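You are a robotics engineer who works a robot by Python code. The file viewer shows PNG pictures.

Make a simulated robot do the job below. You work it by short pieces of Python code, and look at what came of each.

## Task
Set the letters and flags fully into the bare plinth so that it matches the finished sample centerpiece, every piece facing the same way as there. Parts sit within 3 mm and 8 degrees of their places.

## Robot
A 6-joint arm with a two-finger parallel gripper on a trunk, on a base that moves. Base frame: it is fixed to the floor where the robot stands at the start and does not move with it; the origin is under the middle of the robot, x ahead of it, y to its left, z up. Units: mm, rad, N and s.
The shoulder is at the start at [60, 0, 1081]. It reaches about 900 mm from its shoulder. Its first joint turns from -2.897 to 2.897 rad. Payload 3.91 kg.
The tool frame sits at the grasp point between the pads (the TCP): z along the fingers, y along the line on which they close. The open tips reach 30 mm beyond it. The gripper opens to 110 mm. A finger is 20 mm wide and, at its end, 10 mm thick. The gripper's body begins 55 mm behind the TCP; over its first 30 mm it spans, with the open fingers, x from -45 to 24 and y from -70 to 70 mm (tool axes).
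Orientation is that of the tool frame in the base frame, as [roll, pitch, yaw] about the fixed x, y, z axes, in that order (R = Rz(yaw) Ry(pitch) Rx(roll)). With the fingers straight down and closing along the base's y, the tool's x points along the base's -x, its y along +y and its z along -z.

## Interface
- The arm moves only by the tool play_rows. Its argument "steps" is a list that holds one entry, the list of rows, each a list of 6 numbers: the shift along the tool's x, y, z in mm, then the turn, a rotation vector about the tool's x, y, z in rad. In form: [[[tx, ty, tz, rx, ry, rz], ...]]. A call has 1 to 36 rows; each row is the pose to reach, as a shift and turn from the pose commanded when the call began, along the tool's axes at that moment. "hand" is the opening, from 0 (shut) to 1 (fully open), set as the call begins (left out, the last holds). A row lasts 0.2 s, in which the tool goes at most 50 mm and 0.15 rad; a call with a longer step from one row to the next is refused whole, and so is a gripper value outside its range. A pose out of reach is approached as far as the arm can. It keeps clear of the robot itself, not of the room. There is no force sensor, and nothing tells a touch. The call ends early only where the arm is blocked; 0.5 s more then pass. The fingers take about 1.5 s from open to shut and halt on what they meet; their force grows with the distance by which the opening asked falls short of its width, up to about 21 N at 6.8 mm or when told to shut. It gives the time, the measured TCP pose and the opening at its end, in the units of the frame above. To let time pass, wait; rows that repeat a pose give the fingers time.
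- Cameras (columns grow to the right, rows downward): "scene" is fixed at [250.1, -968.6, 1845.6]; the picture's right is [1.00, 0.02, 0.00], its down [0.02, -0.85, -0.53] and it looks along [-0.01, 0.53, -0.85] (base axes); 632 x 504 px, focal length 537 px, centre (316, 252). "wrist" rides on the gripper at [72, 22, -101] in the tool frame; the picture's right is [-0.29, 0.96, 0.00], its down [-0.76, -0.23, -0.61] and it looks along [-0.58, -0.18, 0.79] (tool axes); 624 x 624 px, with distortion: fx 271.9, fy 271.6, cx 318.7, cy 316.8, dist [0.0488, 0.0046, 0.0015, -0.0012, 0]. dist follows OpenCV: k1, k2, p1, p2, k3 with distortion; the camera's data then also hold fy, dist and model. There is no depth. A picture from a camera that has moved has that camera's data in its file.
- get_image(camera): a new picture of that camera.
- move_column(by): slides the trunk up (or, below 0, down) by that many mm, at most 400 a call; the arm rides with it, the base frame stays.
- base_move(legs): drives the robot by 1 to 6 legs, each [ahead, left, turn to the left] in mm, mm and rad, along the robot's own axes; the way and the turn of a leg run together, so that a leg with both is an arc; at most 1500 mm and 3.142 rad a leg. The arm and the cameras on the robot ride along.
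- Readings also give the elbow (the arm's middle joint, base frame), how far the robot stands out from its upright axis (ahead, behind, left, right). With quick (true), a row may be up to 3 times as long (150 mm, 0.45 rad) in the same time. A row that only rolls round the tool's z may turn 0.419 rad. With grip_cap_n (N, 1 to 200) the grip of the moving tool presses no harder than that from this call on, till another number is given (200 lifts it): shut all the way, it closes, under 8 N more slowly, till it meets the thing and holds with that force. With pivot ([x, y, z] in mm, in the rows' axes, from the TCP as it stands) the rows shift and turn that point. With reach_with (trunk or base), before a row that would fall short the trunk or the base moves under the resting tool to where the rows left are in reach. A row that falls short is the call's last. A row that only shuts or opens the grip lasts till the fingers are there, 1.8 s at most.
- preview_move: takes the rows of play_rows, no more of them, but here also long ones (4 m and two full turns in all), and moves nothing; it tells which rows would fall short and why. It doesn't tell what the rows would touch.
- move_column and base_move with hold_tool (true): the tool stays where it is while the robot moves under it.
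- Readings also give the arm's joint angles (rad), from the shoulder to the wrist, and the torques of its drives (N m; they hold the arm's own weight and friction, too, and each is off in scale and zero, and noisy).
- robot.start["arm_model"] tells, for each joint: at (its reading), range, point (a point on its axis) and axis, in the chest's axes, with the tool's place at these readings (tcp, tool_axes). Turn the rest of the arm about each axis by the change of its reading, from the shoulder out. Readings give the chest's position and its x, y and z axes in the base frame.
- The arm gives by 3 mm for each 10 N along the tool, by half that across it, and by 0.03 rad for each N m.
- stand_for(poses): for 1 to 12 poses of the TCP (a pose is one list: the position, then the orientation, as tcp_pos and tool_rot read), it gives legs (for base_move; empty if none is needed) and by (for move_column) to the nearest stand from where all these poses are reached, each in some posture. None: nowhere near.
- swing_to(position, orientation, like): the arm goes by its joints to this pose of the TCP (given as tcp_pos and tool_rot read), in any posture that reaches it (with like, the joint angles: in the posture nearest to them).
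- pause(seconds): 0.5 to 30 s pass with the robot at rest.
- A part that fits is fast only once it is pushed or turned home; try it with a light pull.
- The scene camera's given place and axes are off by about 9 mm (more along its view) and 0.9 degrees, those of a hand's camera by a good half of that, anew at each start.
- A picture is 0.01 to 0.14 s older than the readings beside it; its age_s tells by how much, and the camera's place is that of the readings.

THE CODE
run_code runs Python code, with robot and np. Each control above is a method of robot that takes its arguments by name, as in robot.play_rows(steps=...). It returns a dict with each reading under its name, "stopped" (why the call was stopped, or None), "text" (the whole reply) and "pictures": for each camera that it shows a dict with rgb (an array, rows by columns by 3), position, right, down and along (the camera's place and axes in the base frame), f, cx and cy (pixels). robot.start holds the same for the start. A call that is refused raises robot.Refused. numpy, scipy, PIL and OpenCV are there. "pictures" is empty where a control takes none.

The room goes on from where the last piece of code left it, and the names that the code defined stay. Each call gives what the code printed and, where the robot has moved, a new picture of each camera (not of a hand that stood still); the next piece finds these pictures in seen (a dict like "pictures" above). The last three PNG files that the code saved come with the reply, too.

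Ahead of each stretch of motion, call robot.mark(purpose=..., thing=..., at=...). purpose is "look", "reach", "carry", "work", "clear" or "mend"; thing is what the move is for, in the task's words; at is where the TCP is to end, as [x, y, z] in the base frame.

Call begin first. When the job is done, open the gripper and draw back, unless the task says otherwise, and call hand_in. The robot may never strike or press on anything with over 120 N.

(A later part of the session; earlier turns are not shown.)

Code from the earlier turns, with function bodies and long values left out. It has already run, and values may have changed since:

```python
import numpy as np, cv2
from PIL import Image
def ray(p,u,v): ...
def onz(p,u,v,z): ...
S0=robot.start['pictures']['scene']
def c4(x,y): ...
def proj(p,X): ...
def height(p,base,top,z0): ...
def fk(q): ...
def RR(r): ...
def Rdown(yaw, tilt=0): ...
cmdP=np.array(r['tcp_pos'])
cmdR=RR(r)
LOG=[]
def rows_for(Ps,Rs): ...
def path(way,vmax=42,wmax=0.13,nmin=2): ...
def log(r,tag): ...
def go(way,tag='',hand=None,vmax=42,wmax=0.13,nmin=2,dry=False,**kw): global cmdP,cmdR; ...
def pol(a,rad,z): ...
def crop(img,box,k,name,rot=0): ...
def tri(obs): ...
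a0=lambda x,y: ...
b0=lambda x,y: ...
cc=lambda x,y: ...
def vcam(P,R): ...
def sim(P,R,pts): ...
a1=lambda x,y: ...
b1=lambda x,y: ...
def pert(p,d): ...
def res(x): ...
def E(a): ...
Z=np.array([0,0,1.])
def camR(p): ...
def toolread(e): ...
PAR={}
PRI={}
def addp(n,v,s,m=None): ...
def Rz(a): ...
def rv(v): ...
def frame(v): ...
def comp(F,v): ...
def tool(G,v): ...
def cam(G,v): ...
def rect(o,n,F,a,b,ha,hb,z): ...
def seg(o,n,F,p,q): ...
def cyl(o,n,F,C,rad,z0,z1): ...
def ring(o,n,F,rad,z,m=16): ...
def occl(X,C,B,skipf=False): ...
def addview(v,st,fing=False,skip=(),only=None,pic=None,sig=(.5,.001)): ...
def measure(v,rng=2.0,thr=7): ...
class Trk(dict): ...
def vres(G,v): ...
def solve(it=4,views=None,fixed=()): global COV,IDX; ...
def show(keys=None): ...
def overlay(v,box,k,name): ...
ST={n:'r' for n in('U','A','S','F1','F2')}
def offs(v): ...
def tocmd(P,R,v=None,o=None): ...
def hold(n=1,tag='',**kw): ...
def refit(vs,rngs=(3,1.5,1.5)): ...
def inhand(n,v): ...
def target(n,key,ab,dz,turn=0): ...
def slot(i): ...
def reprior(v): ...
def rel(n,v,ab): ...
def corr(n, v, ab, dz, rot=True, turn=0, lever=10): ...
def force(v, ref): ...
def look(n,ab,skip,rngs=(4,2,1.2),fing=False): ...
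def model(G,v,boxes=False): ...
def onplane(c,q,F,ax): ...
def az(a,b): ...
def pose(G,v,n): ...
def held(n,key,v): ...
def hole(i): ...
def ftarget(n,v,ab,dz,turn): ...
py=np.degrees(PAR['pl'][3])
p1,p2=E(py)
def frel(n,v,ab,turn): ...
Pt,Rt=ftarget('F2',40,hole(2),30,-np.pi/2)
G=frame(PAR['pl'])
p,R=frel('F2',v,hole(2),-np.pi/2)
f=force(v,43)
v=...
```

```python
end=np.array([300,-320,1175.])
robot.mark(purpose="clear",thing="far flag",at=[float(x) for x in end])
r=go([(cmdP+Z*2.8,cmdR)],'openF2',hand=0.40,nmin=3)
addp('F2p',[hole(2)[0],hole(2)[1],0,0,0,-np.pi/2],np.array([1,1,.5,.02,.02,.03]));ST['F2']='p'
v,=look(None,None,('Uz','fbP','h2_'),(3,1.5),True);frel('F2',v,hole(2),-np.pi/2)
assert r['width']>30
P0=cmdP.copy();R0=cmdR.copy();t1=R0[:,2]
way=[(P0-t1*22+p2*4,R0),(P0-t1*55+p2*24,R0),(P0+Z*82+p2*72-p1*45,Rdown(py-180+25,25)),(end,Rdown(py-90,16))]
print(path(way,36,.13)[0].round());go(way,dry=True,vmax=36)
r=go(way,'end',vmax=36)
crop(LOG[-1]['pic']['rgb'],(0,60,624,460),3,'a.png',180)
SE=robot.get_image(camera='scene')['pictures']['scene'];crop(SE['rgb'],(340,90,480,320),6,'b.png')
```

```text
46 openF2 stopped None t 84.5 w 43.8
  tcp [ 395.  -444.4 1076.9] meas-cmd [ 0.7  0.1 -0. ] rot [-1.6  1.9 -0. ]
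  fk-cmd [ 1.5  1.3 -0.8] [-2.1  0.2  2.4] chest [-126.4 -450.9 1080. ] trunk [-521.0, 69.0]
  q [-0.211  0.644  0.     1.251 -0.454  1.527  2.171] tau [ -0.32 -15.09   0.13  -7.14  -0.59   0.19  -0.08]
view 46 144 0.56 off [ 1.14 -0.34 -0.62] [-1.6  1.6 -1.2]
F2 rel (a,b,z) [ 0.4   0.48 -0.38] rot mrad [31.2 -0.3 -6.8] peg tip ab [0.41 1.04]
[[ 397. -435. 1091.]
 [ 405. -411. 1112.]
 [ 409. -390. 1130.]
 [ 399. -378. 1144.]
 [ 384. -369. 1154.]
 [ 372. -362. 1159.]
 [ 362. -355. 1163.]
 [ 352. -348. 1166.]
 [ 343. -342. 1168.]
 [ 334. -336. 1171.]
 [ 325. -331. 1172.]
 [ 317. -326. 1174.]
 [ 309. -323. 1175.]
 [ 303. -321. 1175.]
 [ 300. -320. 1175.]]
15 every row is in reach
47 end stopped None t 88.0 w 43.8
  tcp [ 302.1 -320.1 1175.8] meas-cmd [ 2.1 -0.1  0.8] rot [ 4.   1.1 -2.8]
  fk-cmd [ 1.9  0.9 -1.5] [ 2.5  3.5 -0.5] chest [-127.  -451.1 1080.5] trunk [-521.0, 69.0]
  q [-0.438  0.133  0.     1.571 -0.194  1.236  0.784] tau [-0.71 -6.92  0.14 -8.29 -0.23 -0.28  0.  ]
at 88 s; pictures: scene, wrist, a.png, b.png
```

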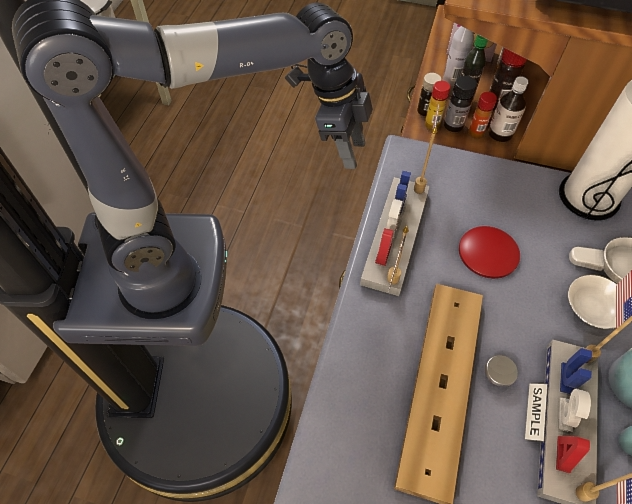

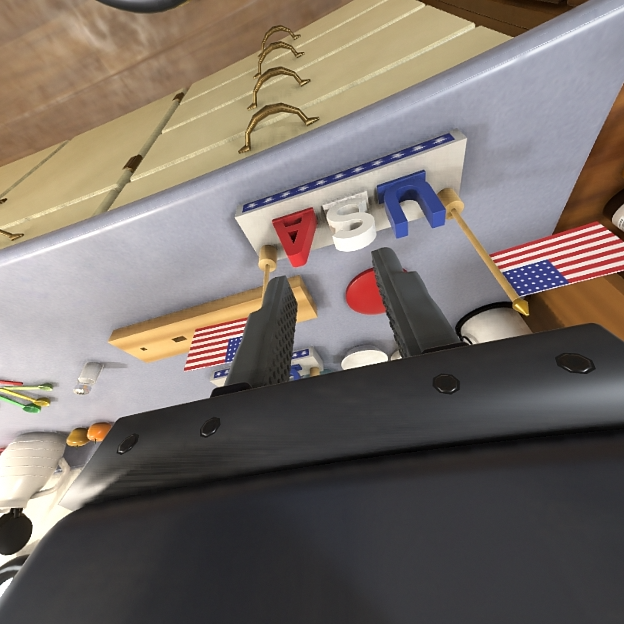

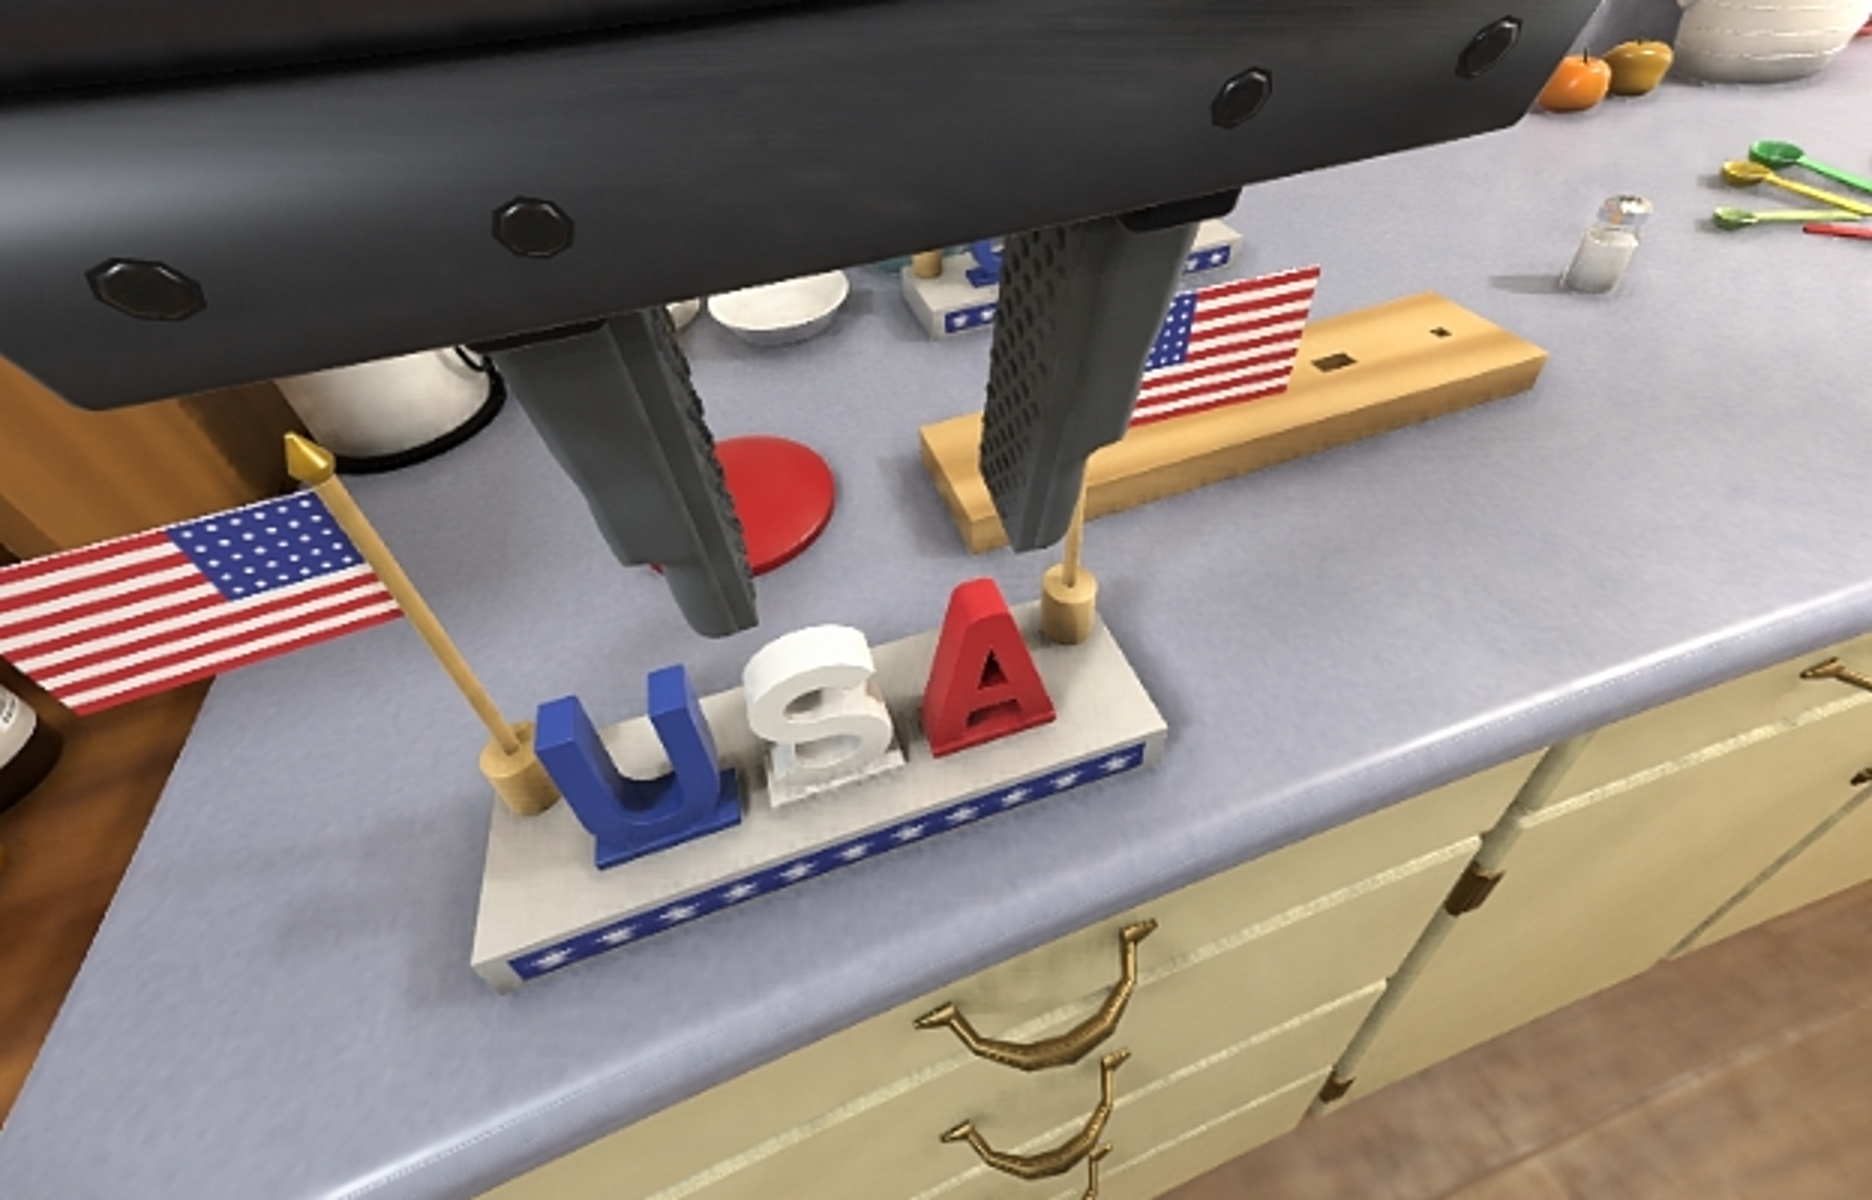

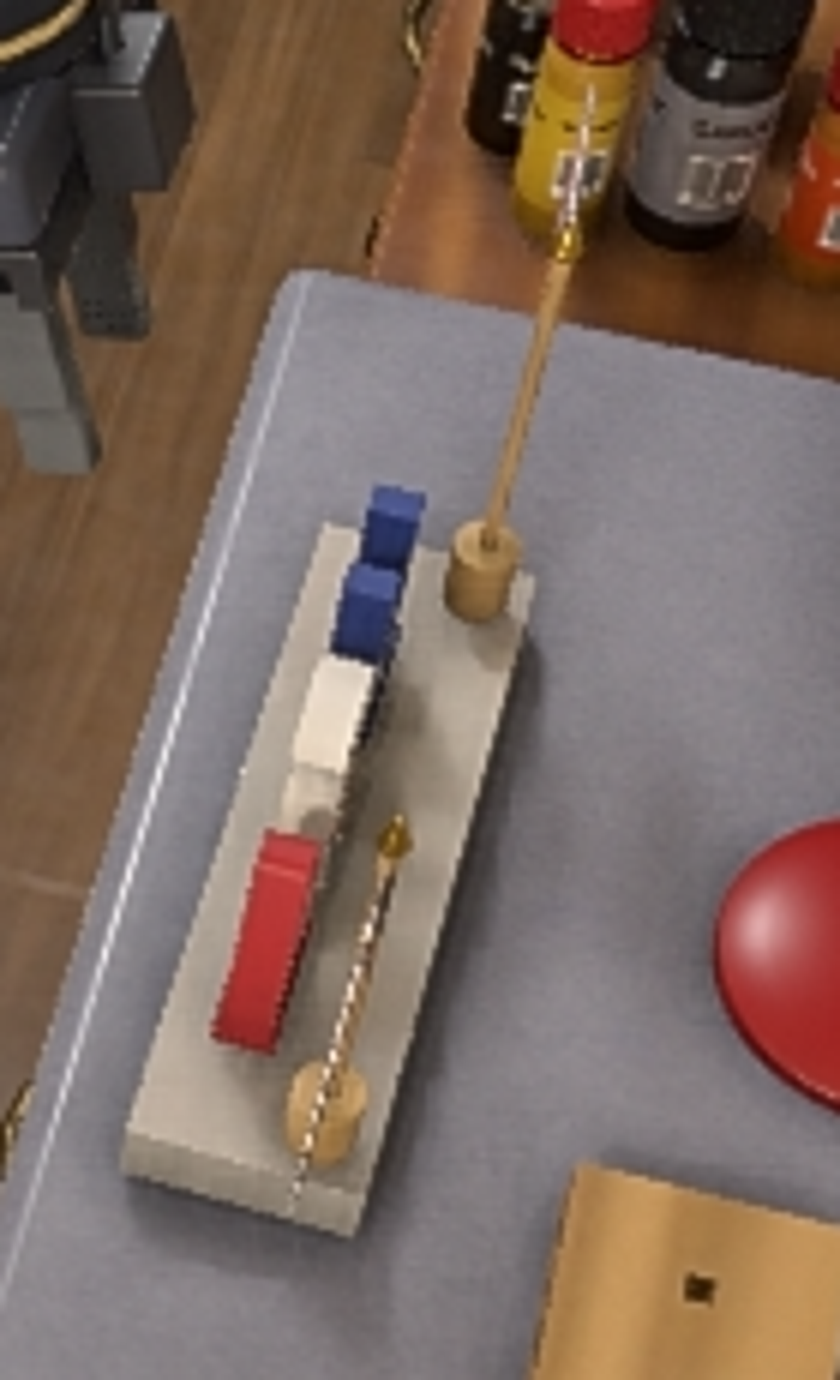

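```python
ST2={}
for n,ab,yaw in(('U',slot(1),0),('S',slot(2),0),('A',slot(3),0),('F1',hole(1),np.pi/2),('F2',hole(2),-np.pi/2)):
    addp(n+'pe',[ab[0],ab[1],0,0,0,yaw],np.array([3,3,3,.05,.05,.1]));ST2[n]='pe'
addview(47,ST2,True,skip=('fbP','h1_','h2_','s1_','s2_','s3_'));reprior(47)
addview('e',dict(ST2),pic=SE,skip=('Uz','Az','Sz','h1_','h2_','s1_','s2_','s3_'))
for rng in(3,1.5,1.2): measure(47,rng);measure('e',min(rng,1.5));solve()
for n,ab,yaw in(('U',slot(1),0),('S',slot(2),0),('A',slot(3),0),('F1',hole(1),np.pi/2),('F2',hole(2),-np.pi/2)): frel(n,47,ab,yaw)
G=frame(PAR['pl']);c=cam(PAR,47);sc=cam(PAR,'e');fa=lambda x,y:(624-x/3-.5,460-y/3-.5);fb=lambda x,y:(340+x/6-.5,90+y/6-.5)
for nm,q in(('left cloth far corner',onz(c,*fa(78,715),G[0][2]+112)),('left top (scene)',onz(sc,*fb(592,85),G[0][2]+168)),('right cloth far top',onz(c,*fa(1320,266),G[0][2]+168)),('right far bottom',onz(c,*fa(1285,391),G[0][2]+112)),('right bottom (scene)',onz(sc,*fb(292,1210),G[0][2]+112))): print(nm,(G[1].T@(q-G[0])).round(1))
def rectify(c,F,a):
    b,z=np.meshgrid(np.arange(140,-140,-.2),np.arange(90,-10,-.2));X=np.c_[np.full(b.size,a),b.ravel(),z.ravel()]@F[1].T+F[0];uv=proj(c,X).astype(np.float32)
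    return cv2.remap(c['rgb'],uv[:,0].reshape(b.shape),uv[:,1].reshape(b.shape),cv2.INTER_CUBIC)
c0=cam(PAR,0);a,b=onz(c0,*a0(876,197),938),onz(c0,*a0(252,300),938);yaw=np.radians(az(a,b));Fs=((a+b)/2+40*E(np.degrees(yaw))[0],Rz(yaw-np.pi/2))
Image.fromarray(np.vstack([rectify(c,G,-21),rectify(cam(PAR,40),Fs,-21),rectify(cam(PAR,32),Fs,-21)])).save('a.png')
Image.fromarray(np.hstack([S0['rgb'][:,320:],SE['rgb'][:,320:]])).resize((1248,1008),Image.LANCZOS).save('b.png')
```

```text
U rel (a,b,z) [ 0.31  0.17 -0.27] rot mrad [ 5.4 -5.   3.9] peg tip ab [0.4  0.27]
S rel (a,b,z) [-0.98 -0.3   1.34] rot mrad [-9.  16.4 -4.5] peg tip ab [-1.28 -0.46]
A rel (a,b,z) [ 0.11 -0.42  0.92] rot mrad [  0.2 -31.6   1.9] peg tip ab [ 0.68 -0.41]
F1 rel (a,b,z) [0.13 0.44 0.44] rot mrad [ 1.4  2.9 18.4] peg tip ab [0.08 0.46]
F2 rel (a,b,z) [0.14 0.33 1.32] rot mrad [61.3  8.5 11.7] peg tip ab [-0.02  1.44]
left cloth far corner [ 13.9 205.5 112. ]
left top (scene) [ 13.4 199.9 168. ]
right cloth far top [  15.4 -205.1  168. ]
right far bottom [  18.1 -206.2  112. ]
right bottom (scene) [  20.9 -209.1  112. ]
at 88 s; pictures: a.png, b.png
```

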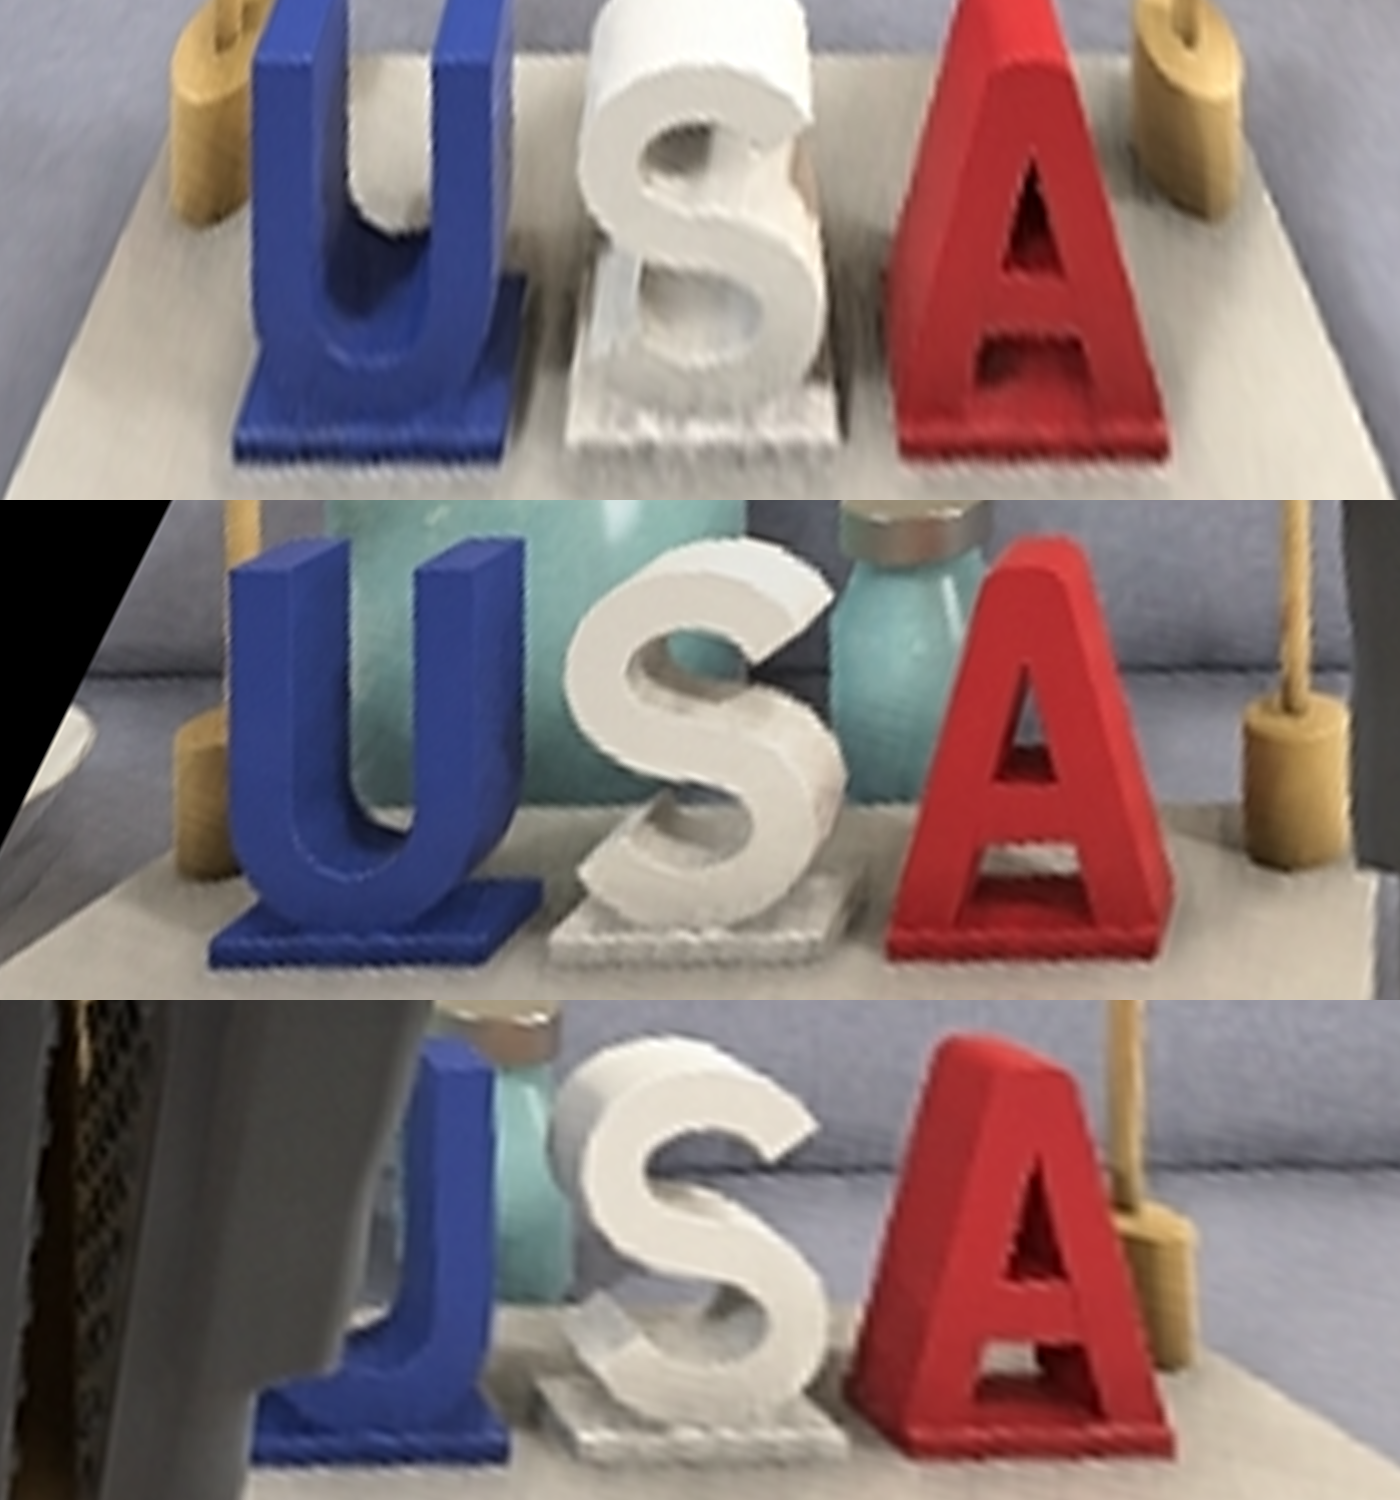

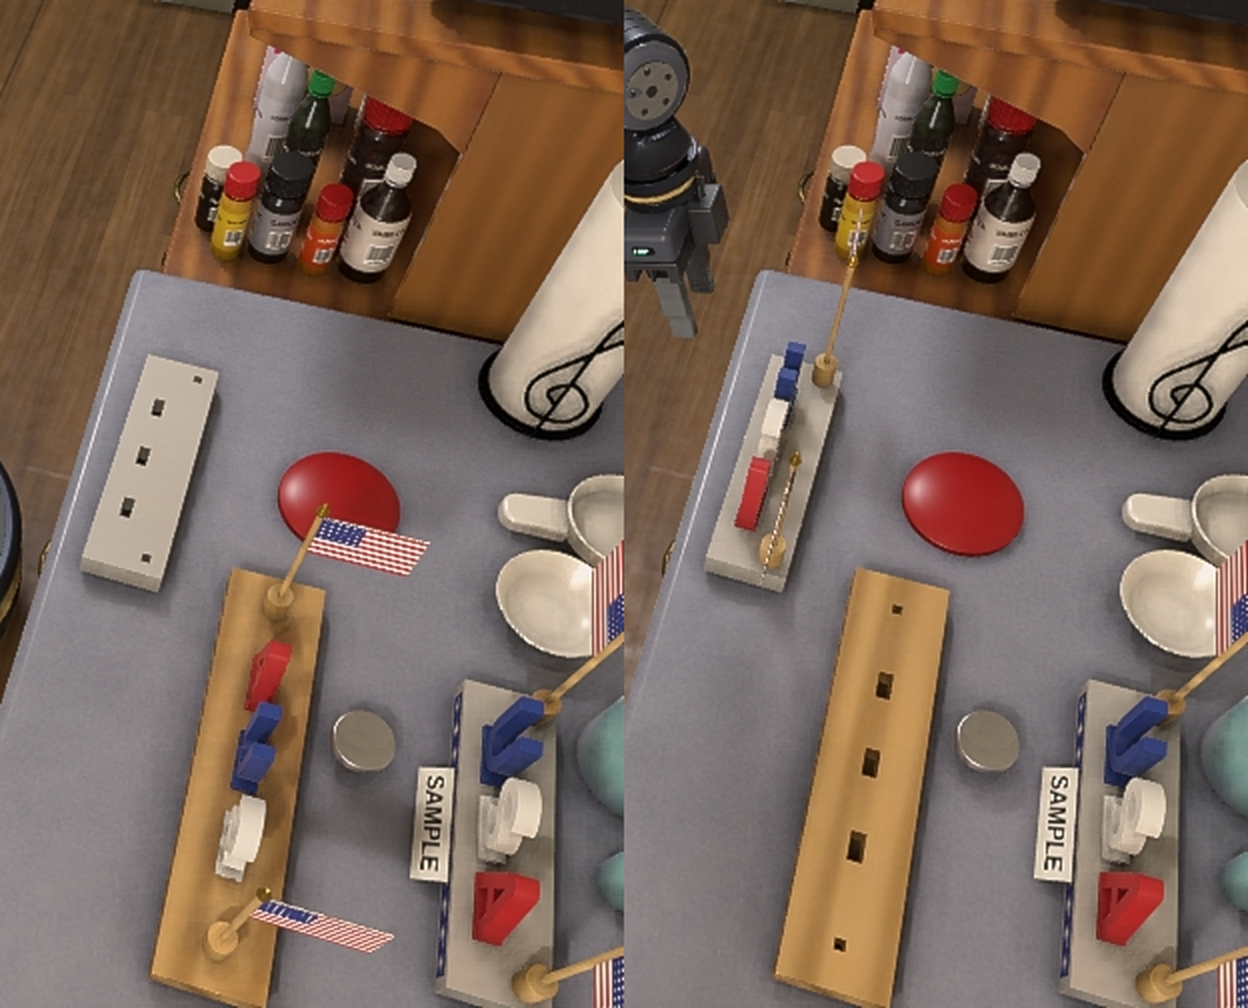

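Request:
hand_in()

```text
Handed in.
```

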